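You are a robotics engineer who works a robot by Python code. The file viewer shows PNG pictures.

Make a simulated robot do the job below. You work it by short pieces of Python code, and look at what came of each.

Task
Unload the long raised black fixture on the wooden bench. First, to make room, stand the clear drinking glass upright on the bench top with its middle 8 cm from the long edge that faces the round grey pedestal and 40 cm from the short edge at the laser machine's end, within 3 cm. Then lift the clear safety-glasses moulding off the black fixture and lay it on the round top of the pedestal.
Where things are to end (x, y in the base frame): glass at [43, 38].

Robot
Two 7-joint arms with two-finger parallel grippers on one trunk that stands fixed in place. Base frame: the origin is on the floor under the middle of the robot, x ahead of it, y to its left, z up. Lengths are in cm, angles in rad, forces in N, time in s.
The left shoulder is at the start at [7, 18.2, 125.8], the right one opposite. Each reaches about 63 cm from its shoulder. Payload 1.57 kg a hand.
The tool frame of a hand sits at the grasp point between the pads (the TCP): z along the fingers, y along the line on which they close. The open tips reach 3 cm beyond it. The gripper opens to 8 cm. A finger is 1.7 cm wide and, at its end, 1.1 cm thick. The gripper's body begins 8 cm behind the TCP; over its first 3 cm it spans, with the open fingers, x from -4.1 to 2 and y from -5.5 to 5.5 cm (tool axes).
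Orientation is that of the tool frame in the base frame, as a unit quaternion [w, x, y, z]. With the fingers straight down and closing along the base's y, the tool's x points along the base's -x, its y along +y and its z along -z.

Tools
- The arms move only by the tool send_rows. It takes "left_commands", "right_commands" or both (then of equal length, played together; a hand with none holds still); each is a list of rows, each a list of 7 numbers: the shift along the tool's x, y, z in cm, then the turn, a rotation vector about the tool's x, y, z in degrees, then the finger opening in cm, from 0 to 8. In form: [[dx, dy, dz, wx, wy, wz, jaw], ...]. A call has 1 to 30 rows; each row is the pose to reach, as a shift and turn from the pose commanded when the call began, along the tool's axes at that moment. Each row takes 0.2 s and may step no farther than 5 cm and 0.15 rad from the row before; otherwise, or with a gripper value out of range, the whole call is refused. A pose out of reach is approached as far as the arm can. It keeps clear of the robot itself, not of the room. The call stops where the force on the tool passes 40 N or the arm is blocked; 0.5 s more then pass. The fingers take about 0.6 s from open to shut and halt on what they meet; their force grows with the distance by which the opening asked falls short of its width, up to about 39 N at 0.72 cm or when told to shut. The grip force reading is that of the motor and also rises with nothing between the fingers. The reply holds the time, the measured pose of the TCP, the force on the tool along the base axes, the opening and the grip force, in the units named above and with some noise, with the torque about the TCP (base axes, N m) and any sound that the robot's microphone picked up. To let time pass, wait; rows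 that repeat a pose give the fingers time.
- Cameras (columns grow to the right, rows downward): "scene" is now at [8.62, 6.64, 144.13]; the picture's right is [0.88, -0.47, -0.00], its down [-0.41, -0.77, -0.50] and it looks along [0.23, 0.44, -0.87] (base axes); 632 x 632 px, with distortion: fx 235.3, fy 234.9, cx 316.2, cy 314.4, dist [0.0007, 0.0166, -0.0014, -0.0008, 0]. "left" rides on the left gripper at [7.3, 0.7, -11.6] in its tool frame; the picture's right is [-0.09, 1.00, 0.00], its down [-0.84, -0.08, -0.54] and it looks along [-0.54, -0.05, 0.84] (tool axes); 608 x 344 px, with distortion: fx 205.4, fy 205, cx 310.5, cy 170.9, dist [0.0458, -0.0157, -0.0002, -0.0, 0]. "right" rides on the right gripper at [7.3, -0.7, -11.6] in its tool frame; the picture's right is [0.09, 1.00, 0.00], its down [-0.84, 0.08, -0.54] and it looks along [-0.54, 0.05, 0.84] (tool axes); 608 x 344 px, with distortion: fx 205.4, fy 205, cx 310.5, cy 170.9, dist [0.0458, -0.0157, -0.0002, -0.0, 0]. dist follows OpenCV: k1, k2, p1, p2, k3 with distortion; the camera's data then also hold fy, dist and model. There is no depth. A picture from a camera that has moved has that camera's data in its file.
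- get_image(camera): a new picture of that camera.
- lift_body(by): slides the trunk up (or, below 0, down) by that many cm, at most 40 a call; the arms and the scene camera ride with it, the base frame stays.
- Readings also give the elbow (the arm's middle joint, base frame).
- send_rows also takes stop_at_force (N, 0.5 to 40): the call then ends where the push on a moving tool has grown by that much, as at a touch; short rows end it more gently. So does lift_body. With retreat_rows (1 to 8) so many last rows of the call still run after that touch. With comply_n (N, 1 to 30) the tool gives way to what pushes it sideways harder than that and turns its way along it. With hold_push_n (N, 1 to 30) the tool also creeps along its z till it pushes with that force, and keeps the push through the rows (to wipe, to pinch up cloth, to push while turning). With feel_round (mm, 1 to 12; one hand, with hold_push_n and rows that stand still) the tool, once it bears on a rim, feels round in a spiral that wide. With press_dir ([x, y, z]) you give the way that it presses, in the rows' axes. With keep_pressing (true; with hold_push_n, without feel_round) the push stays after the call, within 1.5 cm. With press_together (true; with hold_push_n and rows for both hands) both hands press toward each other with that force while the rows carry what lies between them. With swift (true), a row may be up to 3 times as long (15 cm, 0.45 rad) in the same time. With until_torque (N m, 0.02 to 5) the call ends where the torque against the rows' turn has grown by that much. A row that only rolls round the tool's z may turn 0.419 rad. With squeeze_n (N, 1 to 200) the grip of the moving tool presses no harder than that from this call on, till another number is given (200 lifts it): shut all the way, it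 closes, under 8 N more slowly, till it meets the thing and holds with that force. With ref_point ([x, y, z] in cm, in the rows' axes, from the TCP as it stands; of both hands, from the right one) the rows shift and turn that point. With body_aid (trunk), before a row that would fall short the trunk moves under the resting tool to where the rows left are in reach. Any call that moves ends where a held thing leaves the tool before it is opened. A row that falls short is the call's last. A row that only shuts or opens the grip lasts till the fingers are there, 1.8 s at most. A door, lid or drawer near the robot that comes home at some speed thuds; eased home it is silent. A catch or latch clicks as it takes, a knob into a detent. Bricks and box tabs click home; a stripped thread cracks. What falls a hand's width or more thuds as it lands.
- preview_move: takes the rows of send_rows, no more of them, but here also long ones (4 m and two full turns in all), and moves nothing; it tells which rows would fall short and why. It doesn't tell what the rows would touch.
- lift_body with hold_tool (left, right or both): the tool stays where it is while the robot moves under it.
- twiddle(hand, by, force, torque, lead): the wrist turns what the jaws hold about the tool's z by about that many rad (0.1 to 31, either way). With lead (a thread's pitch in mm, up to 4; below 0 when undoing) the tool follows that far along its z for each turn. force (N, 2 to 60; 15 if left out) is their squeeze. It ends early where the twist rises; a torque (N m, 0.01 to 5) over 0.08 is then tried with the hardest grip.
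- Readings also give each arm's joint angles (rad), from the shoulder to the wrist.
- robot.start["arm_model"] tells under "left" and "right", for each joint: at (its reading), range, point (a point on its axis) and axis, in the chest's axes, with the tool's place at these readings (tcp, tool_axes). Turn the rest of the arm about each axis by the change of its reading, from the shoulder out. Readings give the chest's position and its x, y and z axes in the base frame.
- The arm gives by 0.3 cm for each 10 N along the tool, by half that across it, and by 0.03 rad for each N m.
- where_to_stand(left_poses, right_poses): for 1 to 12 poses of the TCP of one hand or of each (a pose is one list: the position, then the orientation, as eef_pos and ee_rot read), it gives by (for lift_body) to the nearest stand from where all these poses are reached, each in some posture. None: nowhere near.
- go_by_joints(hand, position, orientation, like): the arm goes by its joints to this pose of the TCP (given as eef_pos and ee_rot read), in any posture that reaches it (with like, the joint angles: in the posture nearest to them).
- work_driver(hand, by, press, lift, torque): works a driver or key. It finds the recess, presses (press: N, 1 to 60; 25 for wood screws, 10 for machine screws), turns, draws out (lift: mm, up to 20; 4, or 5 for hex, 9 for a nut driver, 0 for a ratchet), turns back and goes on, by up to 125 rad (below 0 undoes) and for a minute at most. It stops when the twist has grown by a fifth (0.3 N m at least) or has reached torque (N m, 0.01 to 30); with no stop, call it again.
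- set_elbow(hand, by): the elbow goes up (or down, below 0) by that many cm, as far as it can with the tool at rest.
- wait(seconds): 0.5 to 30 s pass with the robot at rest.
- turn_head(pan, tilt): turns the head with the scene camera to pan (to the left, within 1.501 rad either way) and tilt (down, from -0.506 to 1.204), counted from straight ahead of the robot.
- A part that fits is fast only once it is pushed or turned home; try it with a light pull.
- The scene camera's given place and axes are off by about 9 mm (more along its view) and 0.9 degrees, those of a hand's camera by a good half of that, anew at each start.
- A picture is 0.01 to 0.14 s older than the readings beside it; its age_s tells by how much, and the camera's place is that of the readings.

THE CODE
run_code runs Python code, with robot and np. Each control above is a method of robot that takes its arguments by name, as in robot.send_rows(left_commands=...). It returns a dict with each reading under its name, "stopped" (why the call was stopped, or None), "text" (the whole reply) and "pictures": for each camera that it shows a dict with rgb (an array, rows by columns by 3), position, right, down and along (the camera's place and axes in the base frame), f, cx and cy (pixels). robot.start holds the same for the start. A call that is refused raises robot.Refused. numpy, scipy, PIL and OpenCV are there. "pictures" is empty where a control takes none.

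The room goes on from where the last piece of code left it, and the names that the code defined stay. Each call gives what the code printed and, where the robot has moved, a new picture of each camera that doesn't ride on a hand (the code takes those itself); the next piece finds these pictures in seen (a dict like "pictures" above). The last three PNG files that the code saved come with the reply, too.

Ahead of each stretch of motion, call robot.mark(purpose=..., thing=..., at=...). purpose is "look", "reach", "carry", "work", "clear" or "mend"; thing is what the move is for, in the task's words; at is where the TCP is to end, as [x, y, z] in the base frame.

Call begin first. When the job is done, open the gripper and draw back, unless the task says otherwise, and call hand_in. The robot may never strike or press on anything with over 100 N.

Request:
begin()

```text
The code runs in /workdir/runs/start0.
clock: 0.0
left_eef_pos: [17.92, 21.45, 132.17]
left_ee_rot: [0.0, -0.001, 1.0, 0.0]
left_force: [0.0, -0.3, 0.9]
left_moment: [0.01, 0.04, 0.0]
left_finger_gap: 7.99
left_gripper_force: 0.1
left_joint angles: [0.286, 2.407, 0.635, 1.806, -0.398, 2.009, -2.438]
left_elbow: [3.81, 31.81, 142.47]
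right_eef_pos: [32.86, 2.31, 129.85]
right_ee_rot: [-0.001, 0.001, 1.0, 0.0]
right_force: [-0.5, 0.1, 0.1]
right_moment: [-0.01, 0.02, -0.01]
right_finger_gap: 7.98
right_gripper_force: 0.0
right_joint angles: [2.435, -0.209, -1.836, 0.661, -0.688, 1.969, -2.199]
right_elbow: [21.03, -11.42, 141.34]
trunk travel left (down, up): [-89.6, 4.4]
chest position: [0.25, 0.15, 125.85]
chest axes: [[1.0, 0.0, -0.0014], [0.0, 1.0, -0.0015], [0.0014, 0.0015, 1.0]]
head pan, tilt: [1.082, 1.051]
at 0 s; pictures: scene
```

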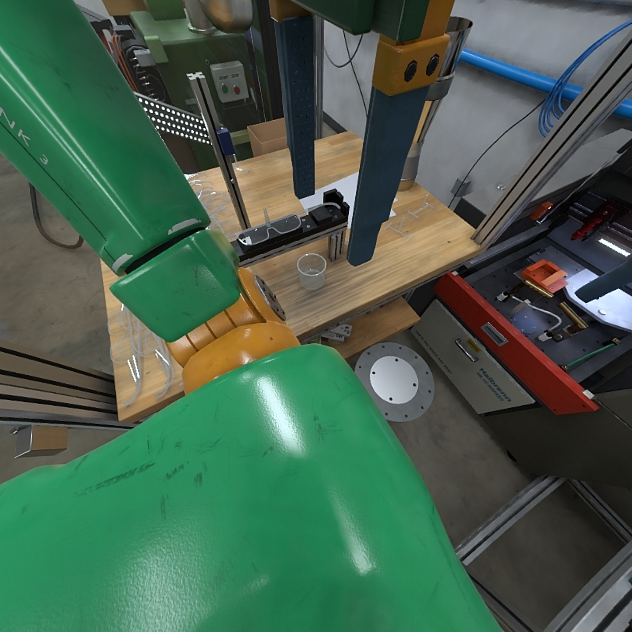

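```python
import cv2, json
from PIL import Image
print({k:v for k,v in robot.start.items() if k not in('pictures','text')})
def save(name,rgb,box=None,s=1):
    im=Image.fromarray(rgb)
    if box: im=im.crop(box)
    if s!=1: im=im.resize((int(im.width*s),int(im.height*s)),Image.BICUBIC)
    im.save(name)
S0=robot.start['pictures']['scene']
print({k:v for k,v in S0.items() if k!='rgb'})
save('a.png',S0['rgb'],(180,120,500,440),3.5)
L0=robot.get_image(camera='left')['pictures']['left']
R0=robot.get_image(camera='right')['pictures']['right']
print({k:v for k,v in L0.items() if k!='rgb'})
save('l.png',L0['rgb'],s=2);save('r.png',R0['rgb'],s=2)
```

```text
{'stopped': None, 'clock': 0.0, 'left_eef_pos': [17.92, 21.45, 132.17], 'left_ee_rot': [0.0, -0.001, 1.0, 0.0], 'left_force': [0.0, -0.3, 0.9], 'left_moment': [0.01, 0.04, 0.0], 'left_finger_gap': 7.99, 'left_gripper_force': 0.1, 'left_joint angles': [0.286, 2.407, 0.635, 1.806, -0.398, 2.009, -2.438], 'left_elbow': [3.81, 31.81, 142.47], 'right_eef_pos': [32.86, 2.31, 129.85], 'right_ee_rot': [-0.001, 0.001, 1.0, 0.0], 'right_force': [-0.5, 0.1, 0.1], 'right_moment': [-0.01, 0.02, -0.01], 'right_finger_gap': 7.98, 'right_gripper_force': 0.0, 'right_joint angles': [2.435, -0.209, -1.836, 0.661, -0.688, 1.969, -2.199], 'right_elbow': [21.03, -11.42, 141.34], 'trunk travel left (down, up)': [-89.6, 4.4], 'chest position': [0.25, 0.15, 125.85], 'chest axes': [[1.0, 0.0, -0.0014], [0.0, 1.0, -0.0015], [0.0014, 0.0015, 1.0]], 'head pan, tilt': [1.082, 1.051], 'arm_model': {'left': {'at': [0.28658, 2.40698, 0.63547, 1.80676, -0.39724, 2.00957, -2.4377], 'range': [[-1.15192, 2.96706], [-0.40143, 2.56563], [-2.56563, 2.56563], [0.03491, 2.51327], [-2.86234, 2.86234], [-2.00713, 2.00713], [-3.00197, 3.00197]], 'point': [[6.82, 12.79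, 0.01], [6.82, 18.02, 0.02], [5.44, 22.4, 4.69], [3.69, 31.64, 16.94], [8.03, 29.09, 21.56], [17.48, 21.06, 27.4], [17.5, 21.07, 21.9]], 'axis': [[0.0, -1.0, -0.0015], [0.9588, -0.0004, 0.284], [0.2107, -0.6692, -0.7125], [0.7223, 0.5977, -0.3478], [-0.6897, 0.5856, -0.426], [0.6464, 0.763, 0.0024], [-0.0025, -0.0011, 1.0]], 'slides': [False, False, False, False, False, False, False], 'tcp': [17.54, 21.09, 6.4], 'tool_axes': [[-1.0, -0.001, -0.0025], [-0.001, 1.0, 0.0011], [0.0025, 0.0011, -1.0]]}, 'right': {'at': [2.43561, -0.20892, -1.83556, 0.66078, -0.68766, 1.96925, -2.19964], 'range': [[-1.15192, 2.96706], [-0.40143, 2.56563], [-2.56563, 2.56563], [0.03491, 2.51327], [-2.86234, 2.86234], [-2.00713, 2.00713], [-3.00197, 3.00197]], 'point': [[6.82, -13.17, -0.03], [6.82, -18.39, -0.04], [10.97, -17.04, 4.85], [20.82, -11.77, 15.53], [25.07, -8.37, 19.65], [32.51, 1.81, 25.02], [32.52, 1.83, 19.52]], 'axis': [[0.0, -1.0, -0.0015], [0.7619, 0.001, -0.6477], [0.6336, 0.2063, 0.7456], [-0.7705, 0.2551, 0.5842], [0.5431, 0.7426, 0.392], [-0.8073, 0.5902, 0.0004], [0.0023, 0.0037, -1.0]], 'slides': [False, False, False, False, False, False, False], 'tcp': [32.56, 1.89, 4.02], 'tool_axes': [[-1.0, 0.0023, -0.0022], [0.0023, 1.0, 0.0037], [0.0023, 0.0037, -1.0]]}}}
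{'position': array([  8.62,   6.64, 144.13]), 'right': array([ 8.828e-01, -4.698e-01, -5.000e-04]), 'down': array([-0.4084, -0.7668, -0.4951]), 'along': array([ 0.2322,  0.4373, -0.8688]), 'f': 235.3, 'cx': 316.2, 'cy': 314.4, 'fy': 234.9, 'dist': array([ 0.0007,  0.0166, -0.0014, -0.0008,  0.    ]), 'model': 'radial', 'age_s': 0.018}
{'position': array([ 10.57,  22.14, 143.9 ]), 'right': array([ 0.0914,  0.9958, -0.0016]), 'down': array([ 0.838 , -0.076 ,  0.5404]), 'along': array([ 0.538 , -0.0508, -0.8414]), 'f': 205.4, 'cx': 310.5, 'cy': 170.9, 'fy': 205.0, 'dist': array([ 0.0458, -0.0157, -0.0002, -0.    ,  0.    ]), 'model': 'radial', 'age_s': 0.043}
at 0 s; pictures: a.png, l.png, r.png
```

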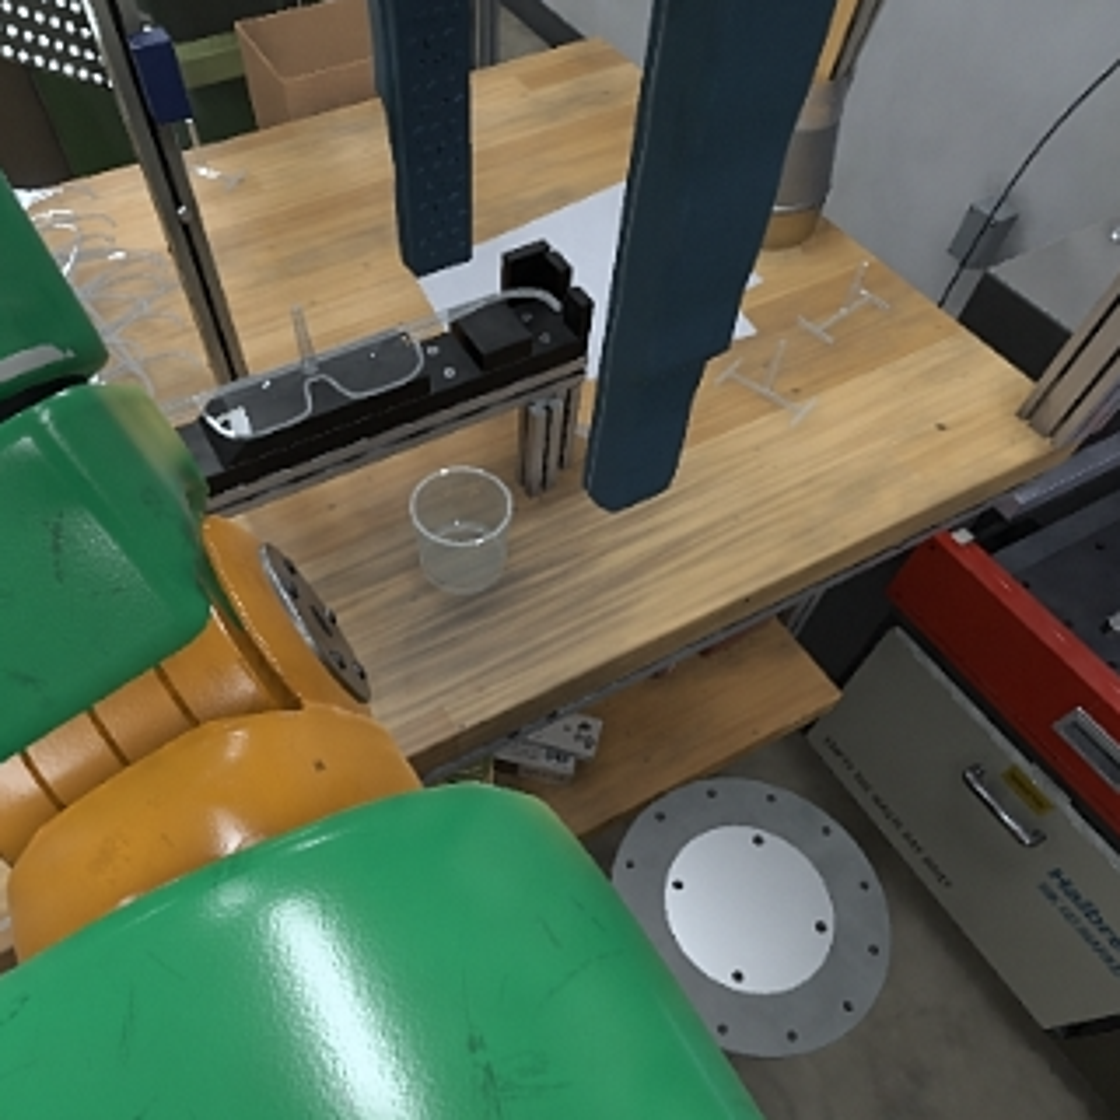

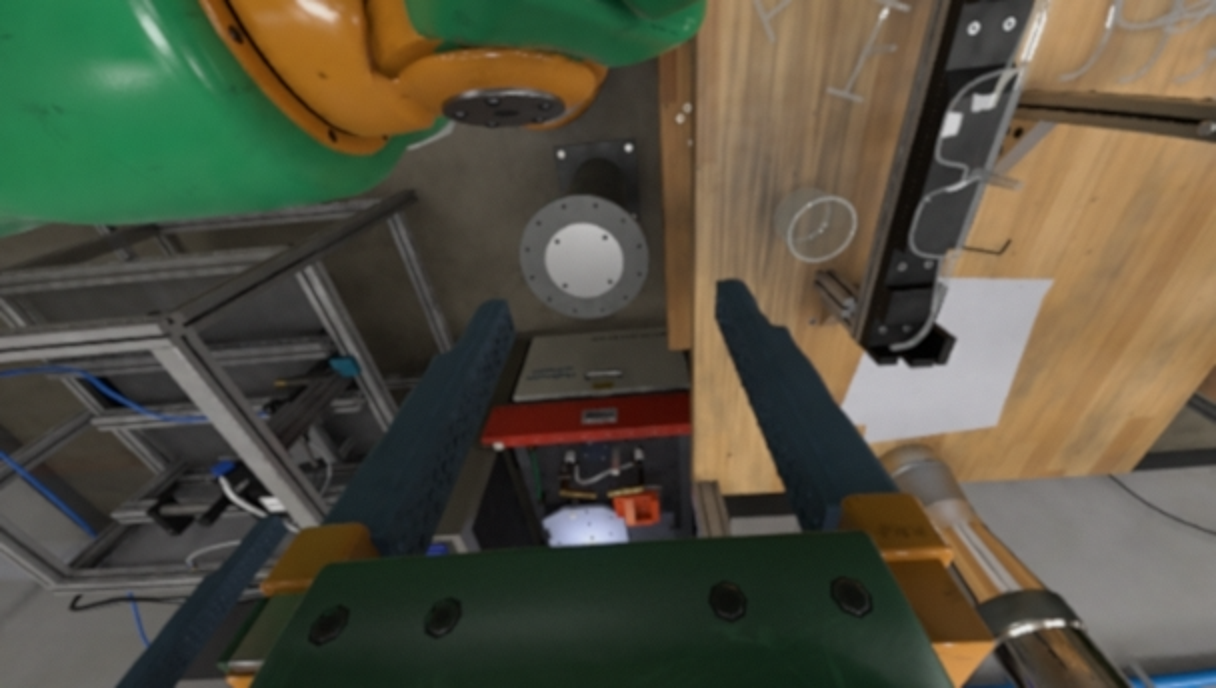

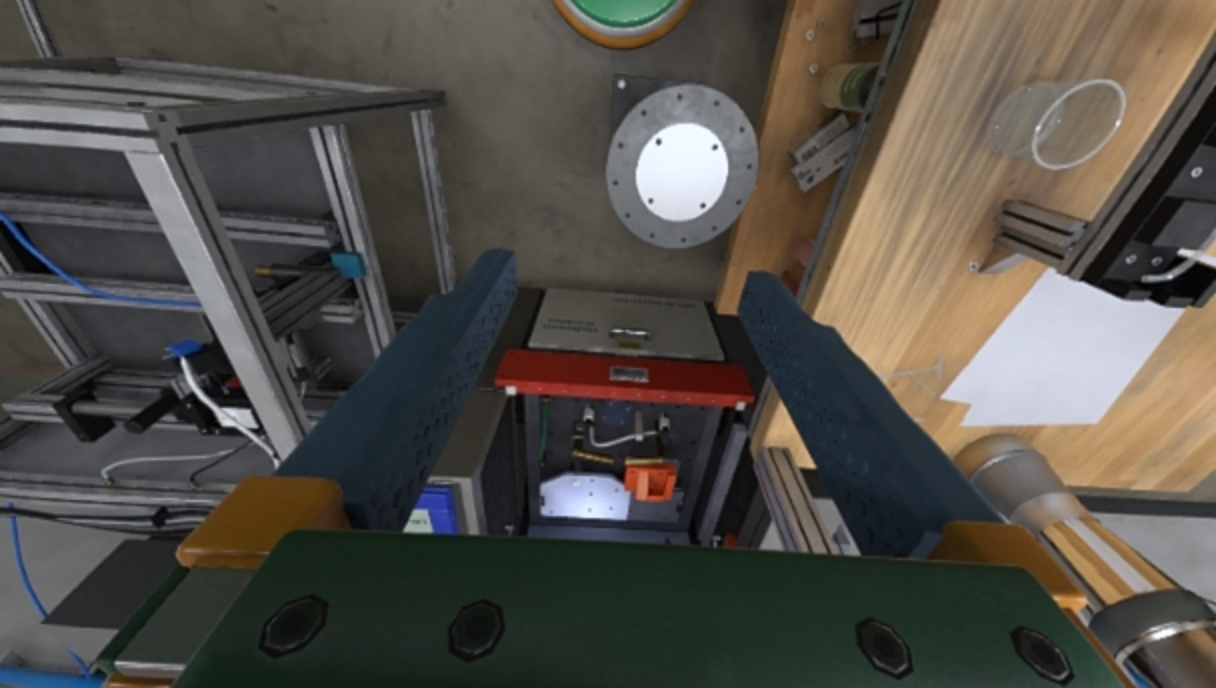

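```python
from PIL import ImageDraw
def crop(name,P,box,s=8,step=10):
    im=Image.fromarray(P['rgb']).crop(box)
    im=im.resize((im.width*s,im.height*s),Image.BICUBIC)
    d=ImageDraw.Draw(im)
    for x in range((box[0]//step+1)*step,box[2],step):
        X=(x-box[0]+0.5)*s
        d.line([(X,0),(X,8)],fill=(255,0,0)); d.text((X+2,8),str(x),fill=(255,0,0))
        for y in range((box[1]//step+1)*step,box[3],step):
            Y=(y-box[1]+0.5)*s
            d.ellipse([X-1,Y-1,X+1,Y+1],fill=(255,0,0))
    for y in range((box[1]//step+1)*step,box[3],step):
        Y=(y-box[1]+0.5)*s
        d.line([(0,Y),(8,Y)],fill=(255,0,0)); d.text((10,Y-5),str(y),fill=(255,0,0))
    im.save(name)
def KD(P): return np.array([[P['f'],0,P['cx']],[0,P['fy'],P['cy']],[0,0,1.]]),np.array(P['dist'],float)
def Rm(P): return np.array([P['right'],P['down'],P['along']]).T
def ray(P,uv):
    K,D=KD(P)
    n=cv2.undistortPointsIter(np.array([[uv]],float),K,D,None,None,(3,100,1e-9))[0,0]
    d=Rm(P)@np.array([n[0],n[1],1]); return np.array(P['position'],float),d/np.linalg.norm(d)
def proj(P,X):
    K,D=KD(P); X=np.atleast_2d(np.array(X,float))
    c=(X-P['position'])@Rm(P)
    return cv2.projectPoints(c,np.zeros(3),np.zeros(3),K,D)[0][:,0]
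def onz(P,uv,z):
    o,d=ray(P,uv); return o+d*(z-o[2])/d[2]
def tri(*obs):
    A=np.zeros((3,3));b=np.zeros(3)
    for P,uv in obs:
        o,d=ray(P,uv);M=np.eye(3)-np.outer(d,d);A+=M;b+=M@o
    X=np.linalg.solve(A,b)
    return X.round(2),[ (proj(P,X)[0]-uv).round(1).tolist() for P,uv in obs]
crop('a.png',S0,(220,180,370,310),8)
crop('l.png',L0,(370,0,540,200),6)
crop('r.png',R0,(460,20,608,220),6)
```

```text
at 0 s; pictures: a.png, l.png, r.png
```

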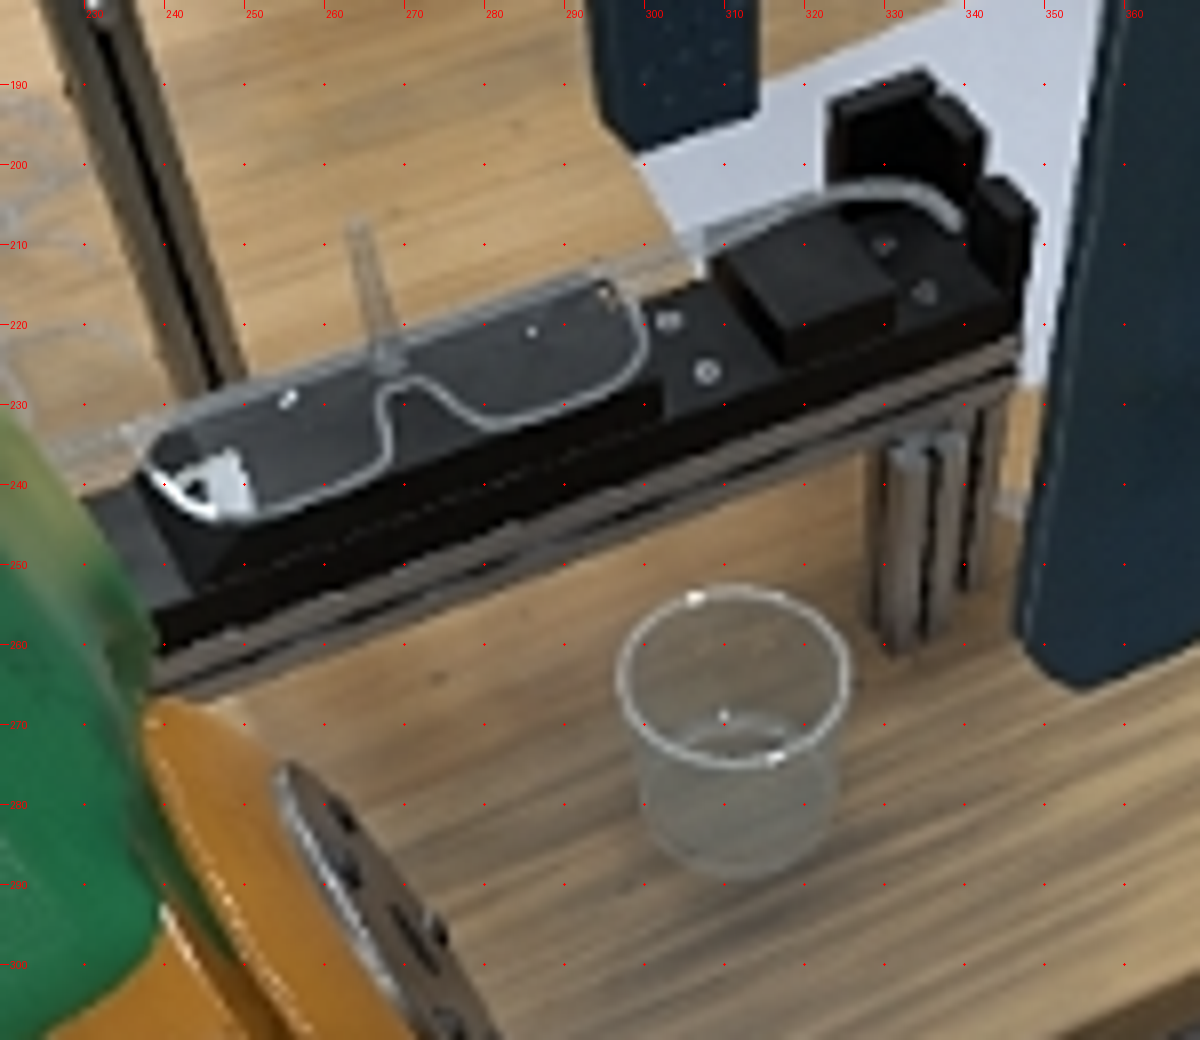

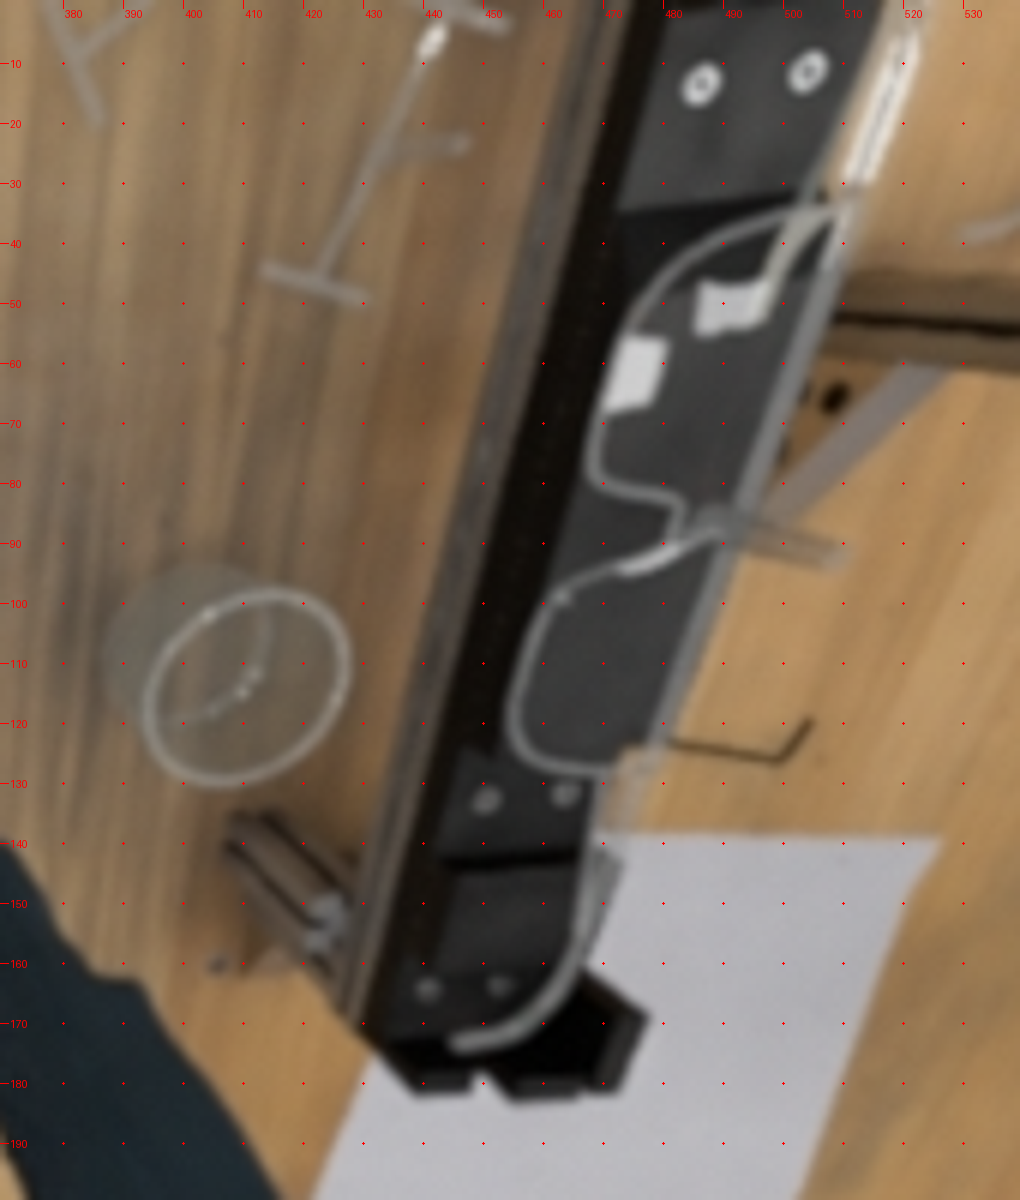

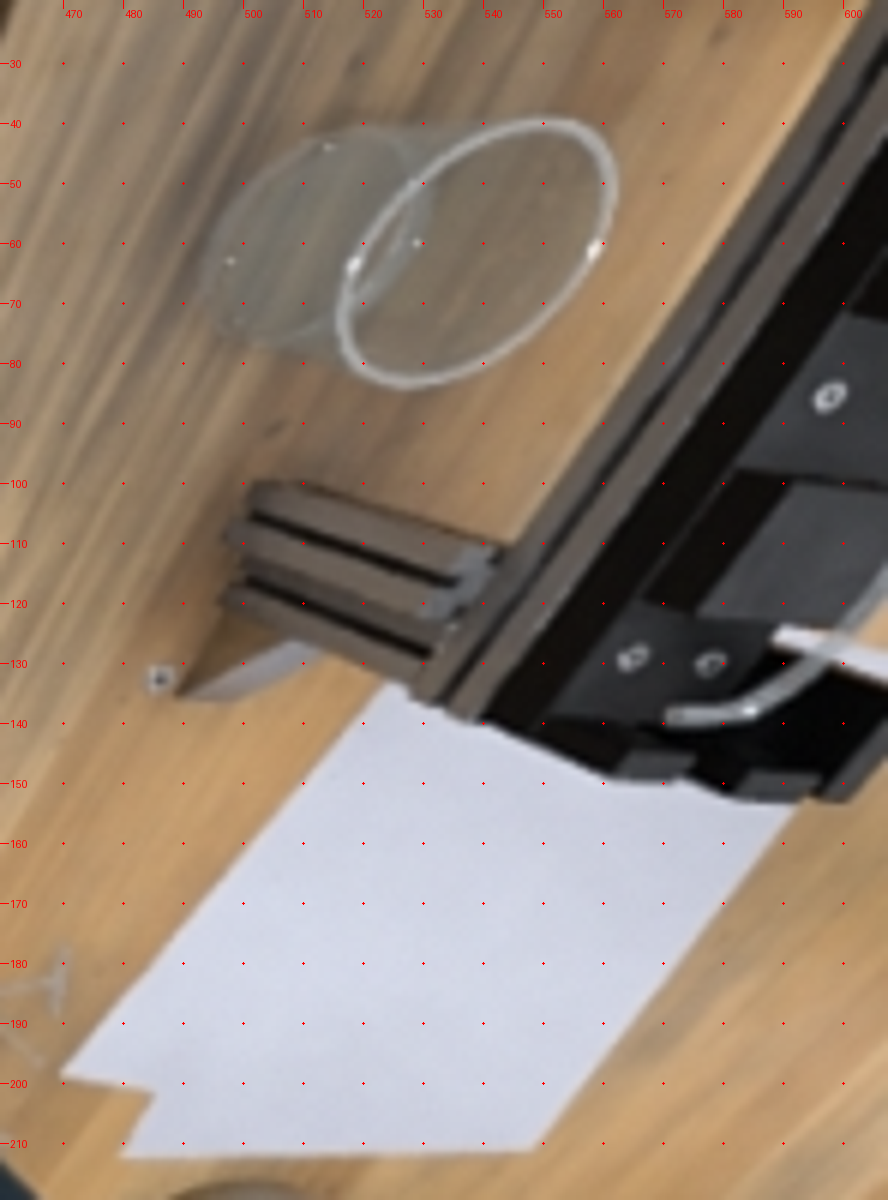

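```python
print('rim',tri((S0,(311.2,264)),(L0,(410.6,114)),(R0,(538.8,61.6))))
print('base',tri((S0,(312,279)),(L0,(401,107)),(R0,(512,59))))
print('screw1',tri((S0,(308,225.8)),(L0,(450.6,132.8)),(R0,(597.8,85.6))))
print('screw2',tri((S0,(303,219.5)),(L0,(463.7,131.7))))
print('screw3',tri((S0,(335,216)),(L0,(440.7,164.2)),(R0,(565,129))))
print('screw4',tri((S0,(330,210)),(L0,(452.7,163.7)),(R0,(577.8,130))))
print('templetip',tri((S0,(339,207.5)),(L0,(445,173.5)),(R0,(571,138.6))))
print('benchscrew',tri((L0,(405.7,160.3)),(R0,(486.2,132.6))))
print('sprue tip',tri((S0,(264.3,207.5)),(L0,(510,92))))
print('sprue root',tri((S0,(268,224.5)),(L0,(488,86.5))))
print('nose',tri((S0,(270.3,227)),(L0,(482.5,85.5))))
crop('a.png',S0,(340,190,500,430),5)
crop('l.png',L0,(240,50,380,270),5)
crop('r.png',R0,(290,20,430,250),5)
```

```text
rim (array([26.13, 42.1 , 99.67]), [[0.2, 0.6], [-0.4, -0.8], [1.3, 1.1]])
base (array([26.24, 42.18, 93.73]), [[0.1, 0.2], [-0.6, -0.9], [0.8, 1.2]])
screw1 (array([ 28.24,  47.29, 106.36]), [[0.7, 1.2], [0.3, -0.7], [2.3, 0.8]])
screw2 (array([ 27.52,  48.43, 107.96]), [[0.4, -0.2], [0.1, -0.6]])
screw3 (array([ 35.46,  47.3 , 106.32]), [[0.3, 1.5], [0.4, 0.2], [2.0, 0.5]])
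screw4 (array([ 35.42,  49.59, 106.44]), [[0.4, 1.6], [0.4, -0.0], [2.3, 0.7]])
templetip (array([ 36.56,  47.48, 108.07]), [[0.4, 1.7], [0.3, -0.2], [2.6, 1.0]])
benchscrew (array([41.58, 45.85, 93.42]), [[-0.3, -0.4], [0.3, 0.5]])
sprue tip (array([ 19.35,  48.56, 113.76]), [[0.9, -0.4], [0.5, -1.5]])
sprue root (array([ 19.37,  48.5 , 109.7 ]), [[0.9, -0.4], [0.5, -1.6]])
nose (array([ 19.39,  47.84, 109.43]), [[0.1, -0.1], [0.1, -0.2]])
at 0 s; pictures: a.png, l.png, r.png
```

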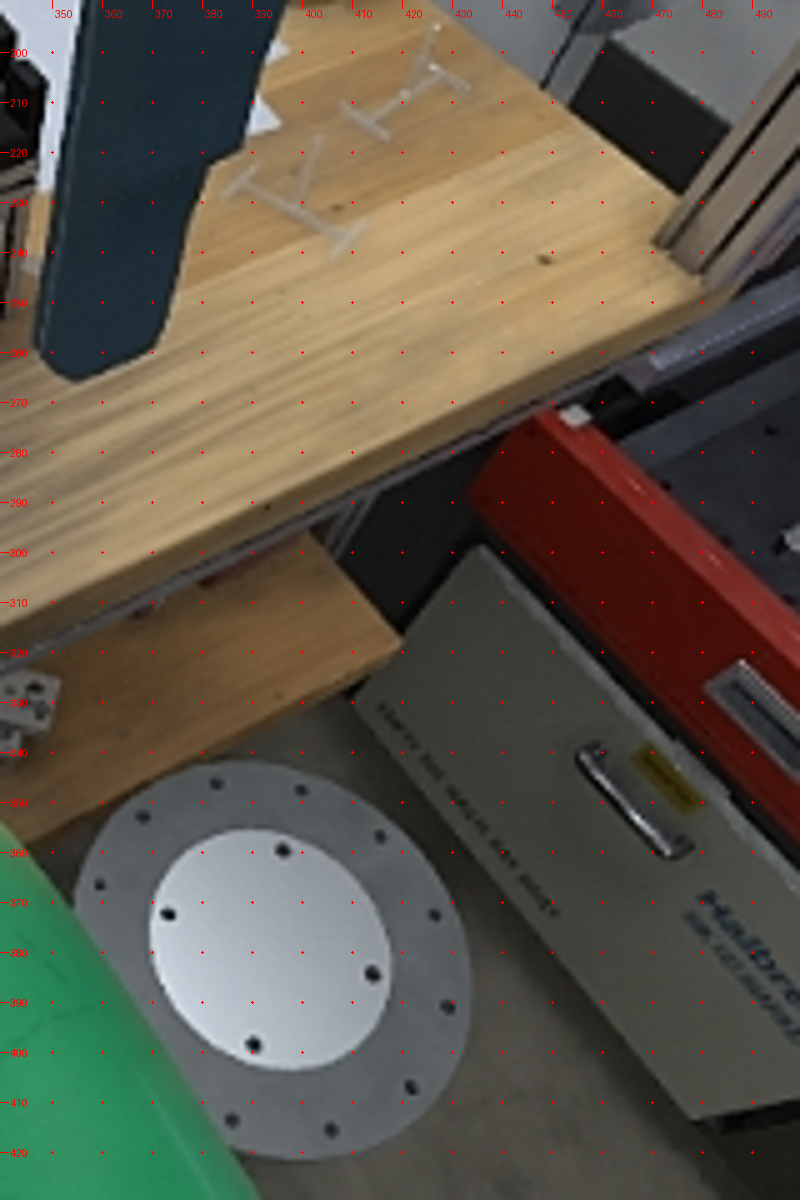

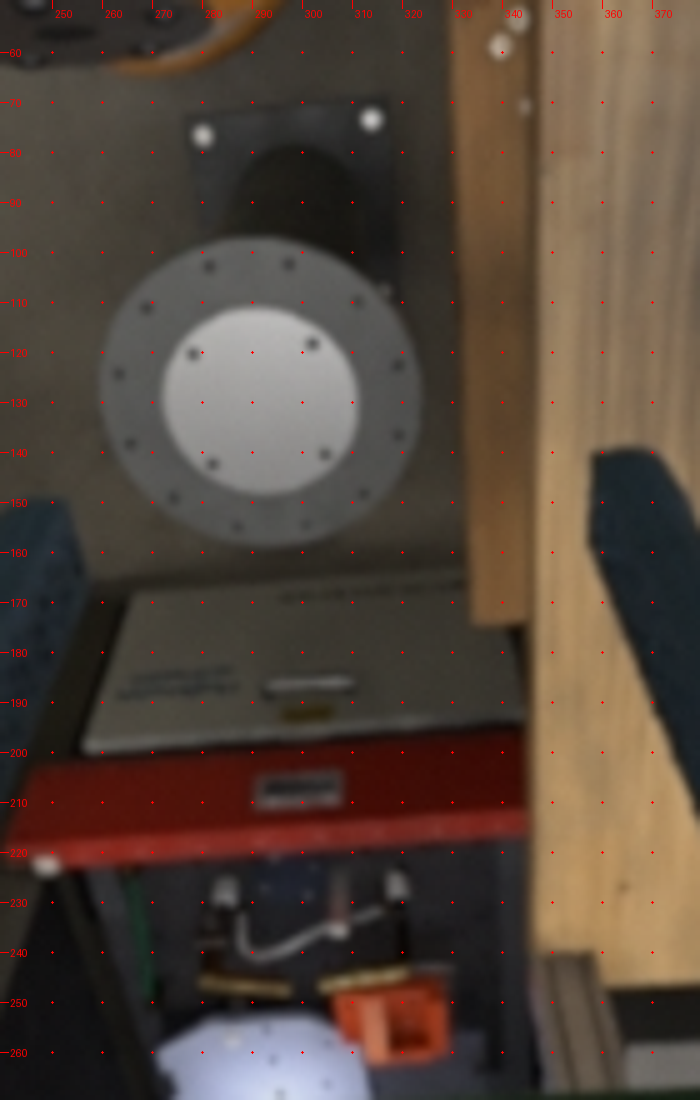

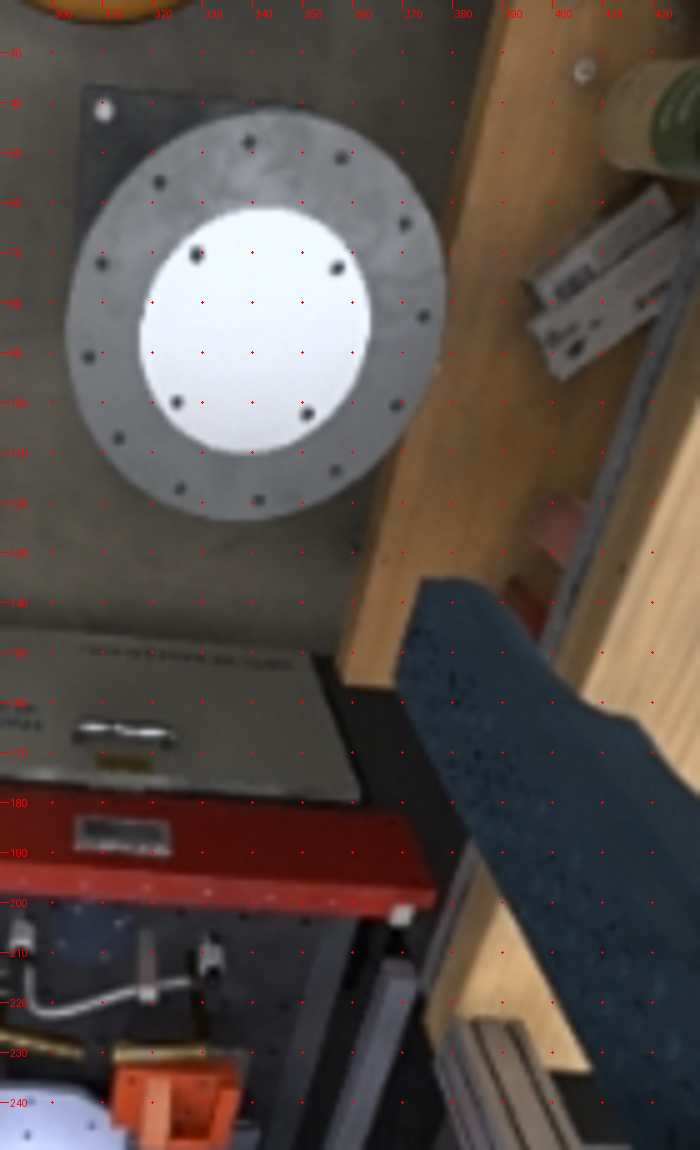

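```python
obs={
'h1':[(S0,(390.2,398.4)),(L0,(278.1,120.3)),(R0,(328.8,70.3))],
'h2':[(S0,(373.1,372.4)),(L0,(302.1,118.3)),(R0,(357,73))],
'h3':[(S0,(396.1,359.6)),(L0,(304.5,140.3)),(R0,(351,102.2))],
'h4':[(S0,(414,384.3)),(L0,(282.1,142.3)),(R0,(324.9,99.9))],
'knot':[(S0,(448.4,241.5)),(L0,(364.2,227))],
'postc':[(S0,(470.3,238)),(L0,(358.2,240.2)),(R0,(393.6,223.6))],
'redL':[(S0,(454.4,272.5)),(R0,(369.8,202.5))],
'floorscrew':[(L0,(280,76.5)),(R0,(310.3,41.6))],
}
for k,v in obs.items(): print(k,tri(*v))
for uv in [(340,314.5),(400,285.5),(480,247.5)]: print('edge',onz(S0,uv,93))
for uv in [(347,100),(346.5,200)]: print('edgeL',onz(L0,uv,93))
for uv in [(426,190),(475,228)]: print('short',onz(S0,uv,93))
print(onz(L0,(370,246.8),93))
```

```text
h1 (array([33.69,  7.92, 72.01]), [[-0.6, -0.8], [-1.0, -0.8], [-0.0, 1.2]])
h2 (array([33.68, 16.58, 72.11]), [[-0.4, -0.6], [-0.9, -0.9], [0.0, 1.2]])
h3 (array([42.33, 16.52, 72.12]), [[-0.8, -0.3], [-0.8, -0.4], [0.1, 1.0]])
h4 (array([42.4 ,  7.87, 71.97]), [[-0.9, -0.6], [-1.0, -0.5], [-0.0, 1.1]])
knot (array([69.08, 35.91, 92.91]), [[-1.1, 0.9], [-0.0, 1.1]])
postc (array([74.8 , 33.6 , 93.54]), [[-2.0, 1.0], [-0.7, 0.3], [0.3, 1.3]])
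redL (array([85.86, 34.37, 70.43]), [[0.1, 1.0], [0.7, 0.5]])
floorscrew (array([27.93,  1.9 ,  9.65]), [[-0.4, -0.4], [0.3, 0.6]])
edge [27.52509249 29.55151047 93.        ]
edge [46.37648639 29.6773001  93.        ]
edge [75.87759948 29.66504698 93.        ]
edgeL [23.76106436 29.62641636 93.        ]
edgeL [55.31980894 29.62926782 93.        ]
short [80.65556746 58.9459387  93.        ]
short [80.93671168 36.46677112 93.        ]
[79.51912072 38.52666137 93.        ]
at 0 s; pictures: none, as the robot has not moved
```

```python
from scipy.spatial.transform import Rotation as Rot, Slerp
from scipy.optimize import least_squares
S0['cam']='scene';L0['cam']='left';R0['cam']='right'
obs.update({
'screw1':[(S0,(308,225.8)),(L0,(450.6,132.8)),(R0,(597.8,85.6))],
'screw3':[(S0,(335,216)),(L0,(440.7,164.2)),(R0,(565,129))],
'screw4':[(S0,(330,210)),(L0,(452.7,163.7)),(R0,(577.8,130))],
'screw2':[(S0,(303,219.5)),(L0,(463.7,131.7))],
'ttip':[(S0,(339,207.5)),(L0,(445,173.5)),(R0,(571,138.6))],
'bscrew':[(L0,(405.7,160.3)),(R0,(486.2,132.6))],
'knot2':[(S0,(274.2,264.2)),(R0,(579.3,25.2))],
'stip':[(S0,(264.3,207.5)),(L0,(510,92))],
'sroot':[(S0,(268,224.5)),(L0,(488,86.5))],
})
CAMS=['scene','left','right']
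def corr(P,c):
    e=c[CAMS.index(P['cam'])]
    U,_,Vt=np.linalg.svd(Rm(P));R=U@Vt
    Q=dict(P);Q['position']=np.array(P['position'])+R@e[:3]
    R2=R@Rot.from_rotvec(e[3:]).as_matrix()
    Q['right'],Q['down'],Q['along']=R2.T
    return Q
def BA(obs,extra=None,sig=0.5):
    keys=list(obs);X0=np.array([tri(*obs[k])[0] for k in keys])
    pri=np.array([[.5,.5,.8,.009,.009,.009],[.3,.3,.4,.005,.005,.005],[.3,.3,.4,.005,.005,.005]])
    def f(p):
        c=p[:18].reshape(3,6);X=dict(zip(keys,p[18:].reshape(-1,3)));r=list((c/pri).ravel());cache={}
        for k in keys:
            for P,uv in obs[k]:
                if id(P) not in cache: cache[id(P)]=corr(P,c)
                r+=list((proj(cache[id(P)],X[k])[0]-uv)/sig)
        if extra: r+=extra(c,X)
        return np.array(r)
    s=least_squares(f,np.r_[np.zeros(18),X0.ravel()],loss='soft_l1',f_scale=2,x_scale='jac')
    cov=np.linalg.inv(s.jac.T@s.jac);sd=np.sqrt(np.diag(cov))
    return s.x[:18].reshape(3,6),dict(zip(keys,s.x[18:].reshape(-1,3))),dict(zip(keys,sd[18:].reshape(-1,3))),s
def ex(c,X):
    return [(X['floorscrew'][2]-2)/1.0,(X['knot'][2]-X['knot2'][2])/.1,(X['postc'][2]-X['knot2'][2])/.2,(X['screw1'][2]-X['screw2'][2])/.05,(X['screw1'][2]-X['screw3'][2])/.05,(X['screw1'][2]-X['screw4'][2])/.05]
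C,X,SD,s=BA(obs,ex)
np.set_printoptions(precision=3,suppress=True)
print(C,s.cost)
for k in X: print(k,X[k].round(2),SD[k].round(2))
Sc,Lc,Rc=corr(S0,C),corr(L0,C),corr(R0,C)
zb=X['knot2'][2]
for uv in [(340,314.5),(400,285.5),(480,247.5),(426,190),(475,228)]: print('edge',onz(Sc,uv,zb))
print('rim',tri((Sc,(311.2,264)),(Lc,(410.6,114)),(Rc,(538.8,61.6))))
print('leg top',tri((Sc,(335,235.5)),(Lc,(423.5,153.5)),(Rc,(537,116))))
print('post top', [onz(Sc,(194,76),z) for z in (120,125,130,135)])
print('post',tri((Sc,(232.2,180.5)),(Lc,(602.5,64))))
crop('a.png',S0,(120,50,280,270),5)
crop('l.png',L0,(480,0,608,130),7)
```

```text
[[ 0.235 -0.027  1.077 -0.004 -0.004  0.002]
 [-0.047 -0.196 -0.412  0.003  0.001  0.002]
 [-0.017  0.152  0.136 -0.003 -0.002 -0.   ]] 4.831621809674475
h1 [34.03  7.94 70.19] [0.43 0.33 1.11]
h2 [34.05 16.79 70.18] [0.43 0.35 1.12]
h3 [42.95 16.74 70.06] [0.54 0.36 1.17]
h4 [42.97  7.89 70.02] [0.54 0.34 1.17]
knot [69.61 36.28 91.72] [0.99 0.55 0.88]
postc [76.48 34.31 91.75] [1.08 0.53 0.89]
redL [92.38 37.25 63.1 ] [2.56 1.17 2.68]
floorscrew [28.43  1.36  2.17] [0.57 0.56 0.99]
screw1 [ 28.63  48.34 105.05] [0.35 0.61 0.62]
screw3 [ 36.02  48.29 105.04] [0.42 0.61 0.62]
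screw4 [ 36.04  50.77 105.05] [0.42 0.65 0.62]
screw2 [ 28.63  50.82 105.05] [0.36 0.65 0.62]
ttip [ 37.2   48.54 106.76] [0.43 0.63 0.61]
bscrew [42.26 46.81 92.03] [0.51 0.64 0.84]
knot2 [19.7  52.99 91.72] [0.34 0.81 0.88]
stip [ 20.06  51.41 110.86] [0.33 0.78 0.71]
sroot [ 19.94  50.94 106.9 ] [0.33 0.76 0.76]
edge [27.781 29.962 91.725]
edge [46.634 30.048 91.725]
edge [75.984 29.973 91.725]
edge [80.653 59.158 91.725]
edge [80.983 36.748 91.725]
rim (array([26.42, 42.95, 98.27]), [[-0.4, -0.1], [-0.4, 0.1], [-0.1, 0.4]])
leg top (array([ 35.23,  46.36, 100.91]), [[0.1, -0.2], [-0.0, -0.2], [-0.1, 0.0]])
post top [array([ 20.385,  93.29 , 120.   ]), array([ 17.951,  74.703, 125.   ]), array([ 15.517,  56.117, 130.   ]), array([ 13.084,  37.531, 135.   ])]
post (array([ 16.82,  61.01, 112.47]), [[0.4, -0.1], [0.3, -0.7]])
at 0 s; pictures: a.png, l.png
```

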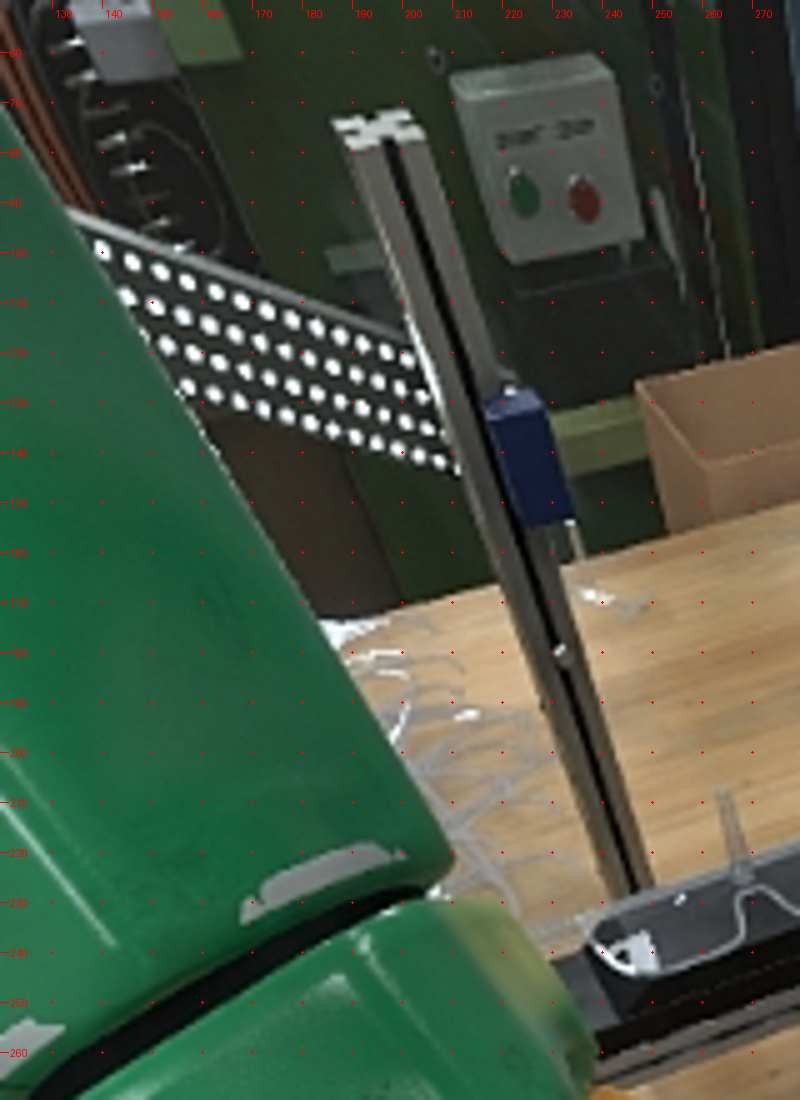

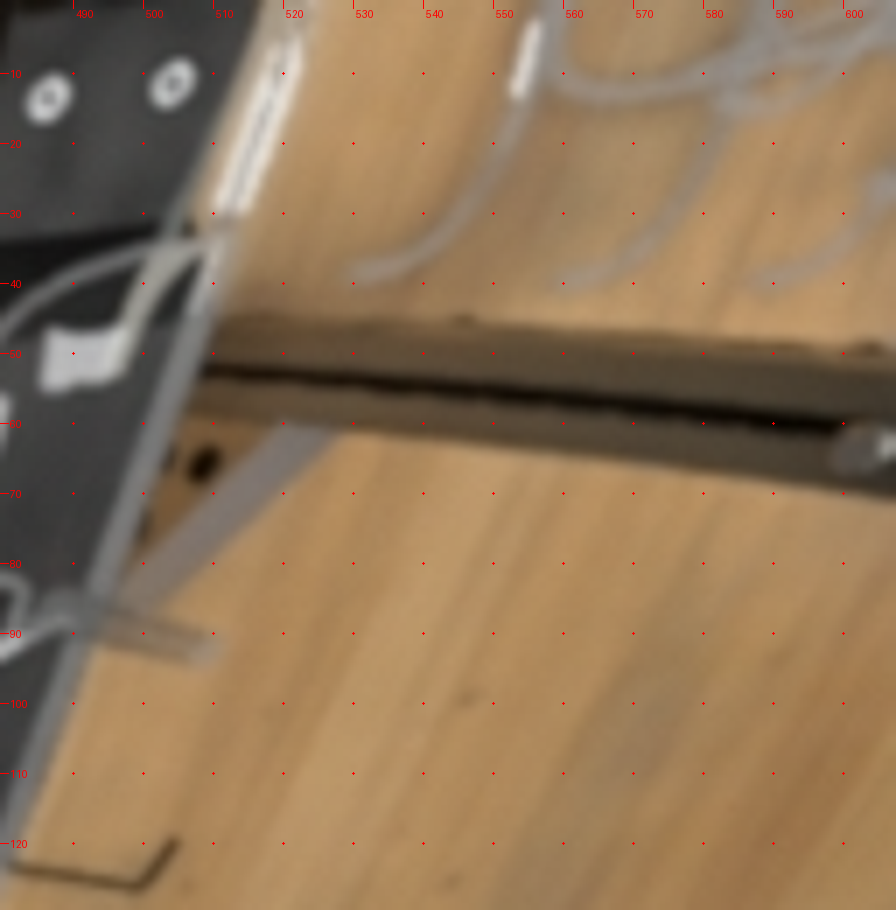

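```python
from scipy.ndimage import map_coordinates, gaussian_filter
from scipy.optimize import minimize
def circ(c,r,n=90):
    t=np.linspace(0,2*np.pi,n,endpoint=False);return np.c_[c[0]+r*np.cos(t),c[1]+r*np.sin(t),np.full(n,c[2])]
def rimscore(p,Ps):
    sc=0
    for P in Ps:
        g=P['rgb'][...,2].astype(float);uv=proj(P,circ(p[:3],p[3]))
        sc+=np.minimum(map_coordinates(g,[uv[:,1],uv[:,0]],order=1),190).mean()
    return -sc
r=minimize(rimscore,[26.42,42.95,98.27,3.55],args=([Sc,Lc,Rc],),method='Nelder-Mead',options=dict(initial_simplex=np.array([26.42,42.95,98.27,3.55])+np.r_[np.zeros((1,4)),np.eye(4)*.15]))
print(r.x,r.fun)
def q2R(q): return Rot.from_quat([q[1],q[2],q[3],q[0]])
def R2q(R): q=R.as_quat();return [float(q[3]),float(q[0]),float(q[1]),float(q[2])]
RD=Rot.from_matrix(np.diag([-1,1,-1.]))
def ori(yaw,tilt): # yaw: heading the fingers lean toward; tilt from straight down
    return Rot.from_euler('z',yaw,degrees=True)*Rot.from_euler('y',-tilt,degrees=True)*RD
print(ori(90,30).as_matrix())
def pose(p,R): return [float(v) for v in p]+R2q(R)
for nm,ps in dict(g=[pose([26.4,43,95.5],ori(90,30))],pl=[pose([43,38,95.5],ori(90,30))],pl2=[pose([43,38,95.5],ori(60,30))],sp=[pose([20,51,111],ori(90,20))],sp0=[pose([20,51,111],ori(90,0))],ped=[pose([38.5,14,74],ori(90,20))],ped0=[pose([38.5,14,74],ori(90,0))]).items():
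    print(nm,robot.where_to_stand(left_poses=ps)['text'])
```

```text
[26.506 42.9   98.36   3.476] -410.60209725712696
[[-0.    -1.     0.   ]
 [-0.866  0.     0.5  ]
 [-0.5    0.    -0.866]]
g by: 0.0
pl by: -10.0
pl2 by: -10.0
sp by: 0.0
sp0 by: 0.0
ped by: -30.0
ped0 by: -20.0
at 0 s; pictures: scene
```

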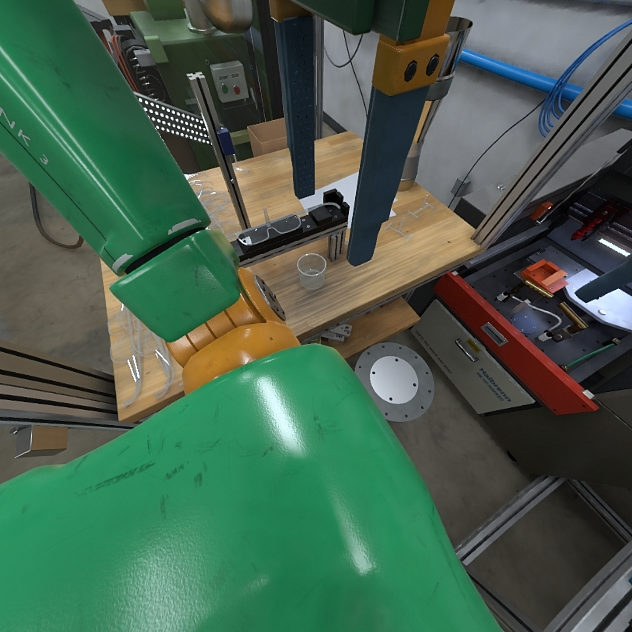

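```python
AM=robot.start['arm_model']['left']
def FK(q,dz=0,AM=AM):
    R=np.eye(3);t=np.zeros(3);pts=[]
    for i in range(7):
        a=np.array(AM['axis'][i]);a/=np.linalg.norm(a);p=np.array(AM['point'][i])
        pts.append(R@p+t)
        Ri=Rot.from_rotvec(a*(q[i]-AM['at'][i])).as_matrix()
        t=t+R@(p-Ri@p);R=R@Ri
    CA=np.array(robot.start['chest axes']).T;cp=np.array(robot.start['chest position'])+[0,0,dz]
    return CA@(R@AM['tcp']+t)+cp,CA@R@np.array(AM['tool_axes']).T,np.array(pts)@CA.T+cp
lo,hi=np.array(AM['range']).T
def IK(p,R,q0,dz=0):
    def f(q):
        P,M,_=FK(q,dz);return np.r_[P-p,30*(Rot.from_matrix(M)*R.inv()).as_rotvec(),0.03*(q-q0)]
    s=least_squares(f,np.clip(q0,lo+1e-3,hi-1e-3),bounds=(lo,hi));return s.x,np.linalg.norm(s.fun[:6])
q=np.array(robot.start['left_joint angles']);print(FK(q)[0])
cur=[np.array(robot.start['left_eef_pos']),q2R(robot.start['left_ee_rot'])]
def torows(ps,base=None):
    p0,R0_=base or cur
    return [[*map(float,R0_.inv().apply(np.array(p)-p0)),*map(float,(R0_.inv()*R).as_rotvec(degrees=True)),float(j)] for p,R,j in ps]
def line(a,b,n):
    sl=Slerp([0,1],Rot.concatenate([a[1],b[1]]))
    return [(np.array(a[0])+(np.array(b[0])-a[0])*t,sl(t)) for t in np.linspace(0,1,n+1)[1:]]
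way=[([26.5,36,108],ori(90,30)),([26.5,42.9,96],ori(90,30)),([43,38,96],ori(60,30)),([39.5,32,108],ori(60,30)),([20,47,118],ori(90,20)),([20,51,111],ori(90,20)),([25,35,116],ori(90,20)),([38.5,14,100],ori(90,20)),([38.5,14,74],ori(90,20))]
a=cur
for b in way:
    for p,R in line(a,b,6): q,e=IK(p,R,q)
    print(b[0],q,round(e,2),'elbow',FK(q)[2][3]);a=b
print(robot.preview_move(left_commands=torows([(p,R,8) for p,R in way]))['text'])
```

```text
[ 17.83   21.255 132.196]
[26.5, 36, 108] [-0.306  2.274 -0.001  2.329 -1.643  1.271 -0.624] 0.0 elbow [ 13.462  34.815 138.627]
[26.5, 42.9, 96] [-0.847  2.054 -0.026  1.984 -2.107  0.999 -0.565] 0.0 elbow [ 16.125  37.521 130.849]
[43, 38, 96] [-1.152  2.566  0.148  1.516 -1.729  0.587 -1.065] 1.1 elbow [ 24.864  29.779 131.333]
[39.5, 32, 108] [-0.66   2.566  0.243  1.932 -1.57   0.941 -1.097] 0.0 elbow [ 20.198  29.605 139.193]
[20, 47, 118] [ 0.48   2.463 -0.689  1.914 -1.192  1.263 -1.74 ] 0.0 elbow [  1.168  32.979 140.915]
[20, 51, 111] [ 0.439  2.28  -0.904  1.833 -1.372  1.051 -1.728] 0.0 elbow [  2.842  35.877 138.087]
[25, 35, 116] [ 0.157  2.508 -0.187  2.225 -1.099  1.224 -1.154] 0.0 elbow [  6.534  31.418 143.32 ]
[38.5, 14, 100] [-1.152  2.566  0.893  1.897 -1.506  1.258 -0.375] 6.76 elbow [ 25.236  28.596 132.385]
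[38.5, 14, 74] [-1.152  2.566  0.31   2.002 -1.852  0.58  -0.174] 23.39 elbow [ 25.006  29.484 131.486]
left hand would fall short: row 3, 8, 9 (row 3: joint 1, 2 at its end (1 is at the shoulder); short by 1.9 cm and 0.052 rad; the last pose is in reach with the trunk moved by -15.0 cm; with body_aid the robot looks for a place from which the rows are in reach)
at 0 s; pictures: scene
```

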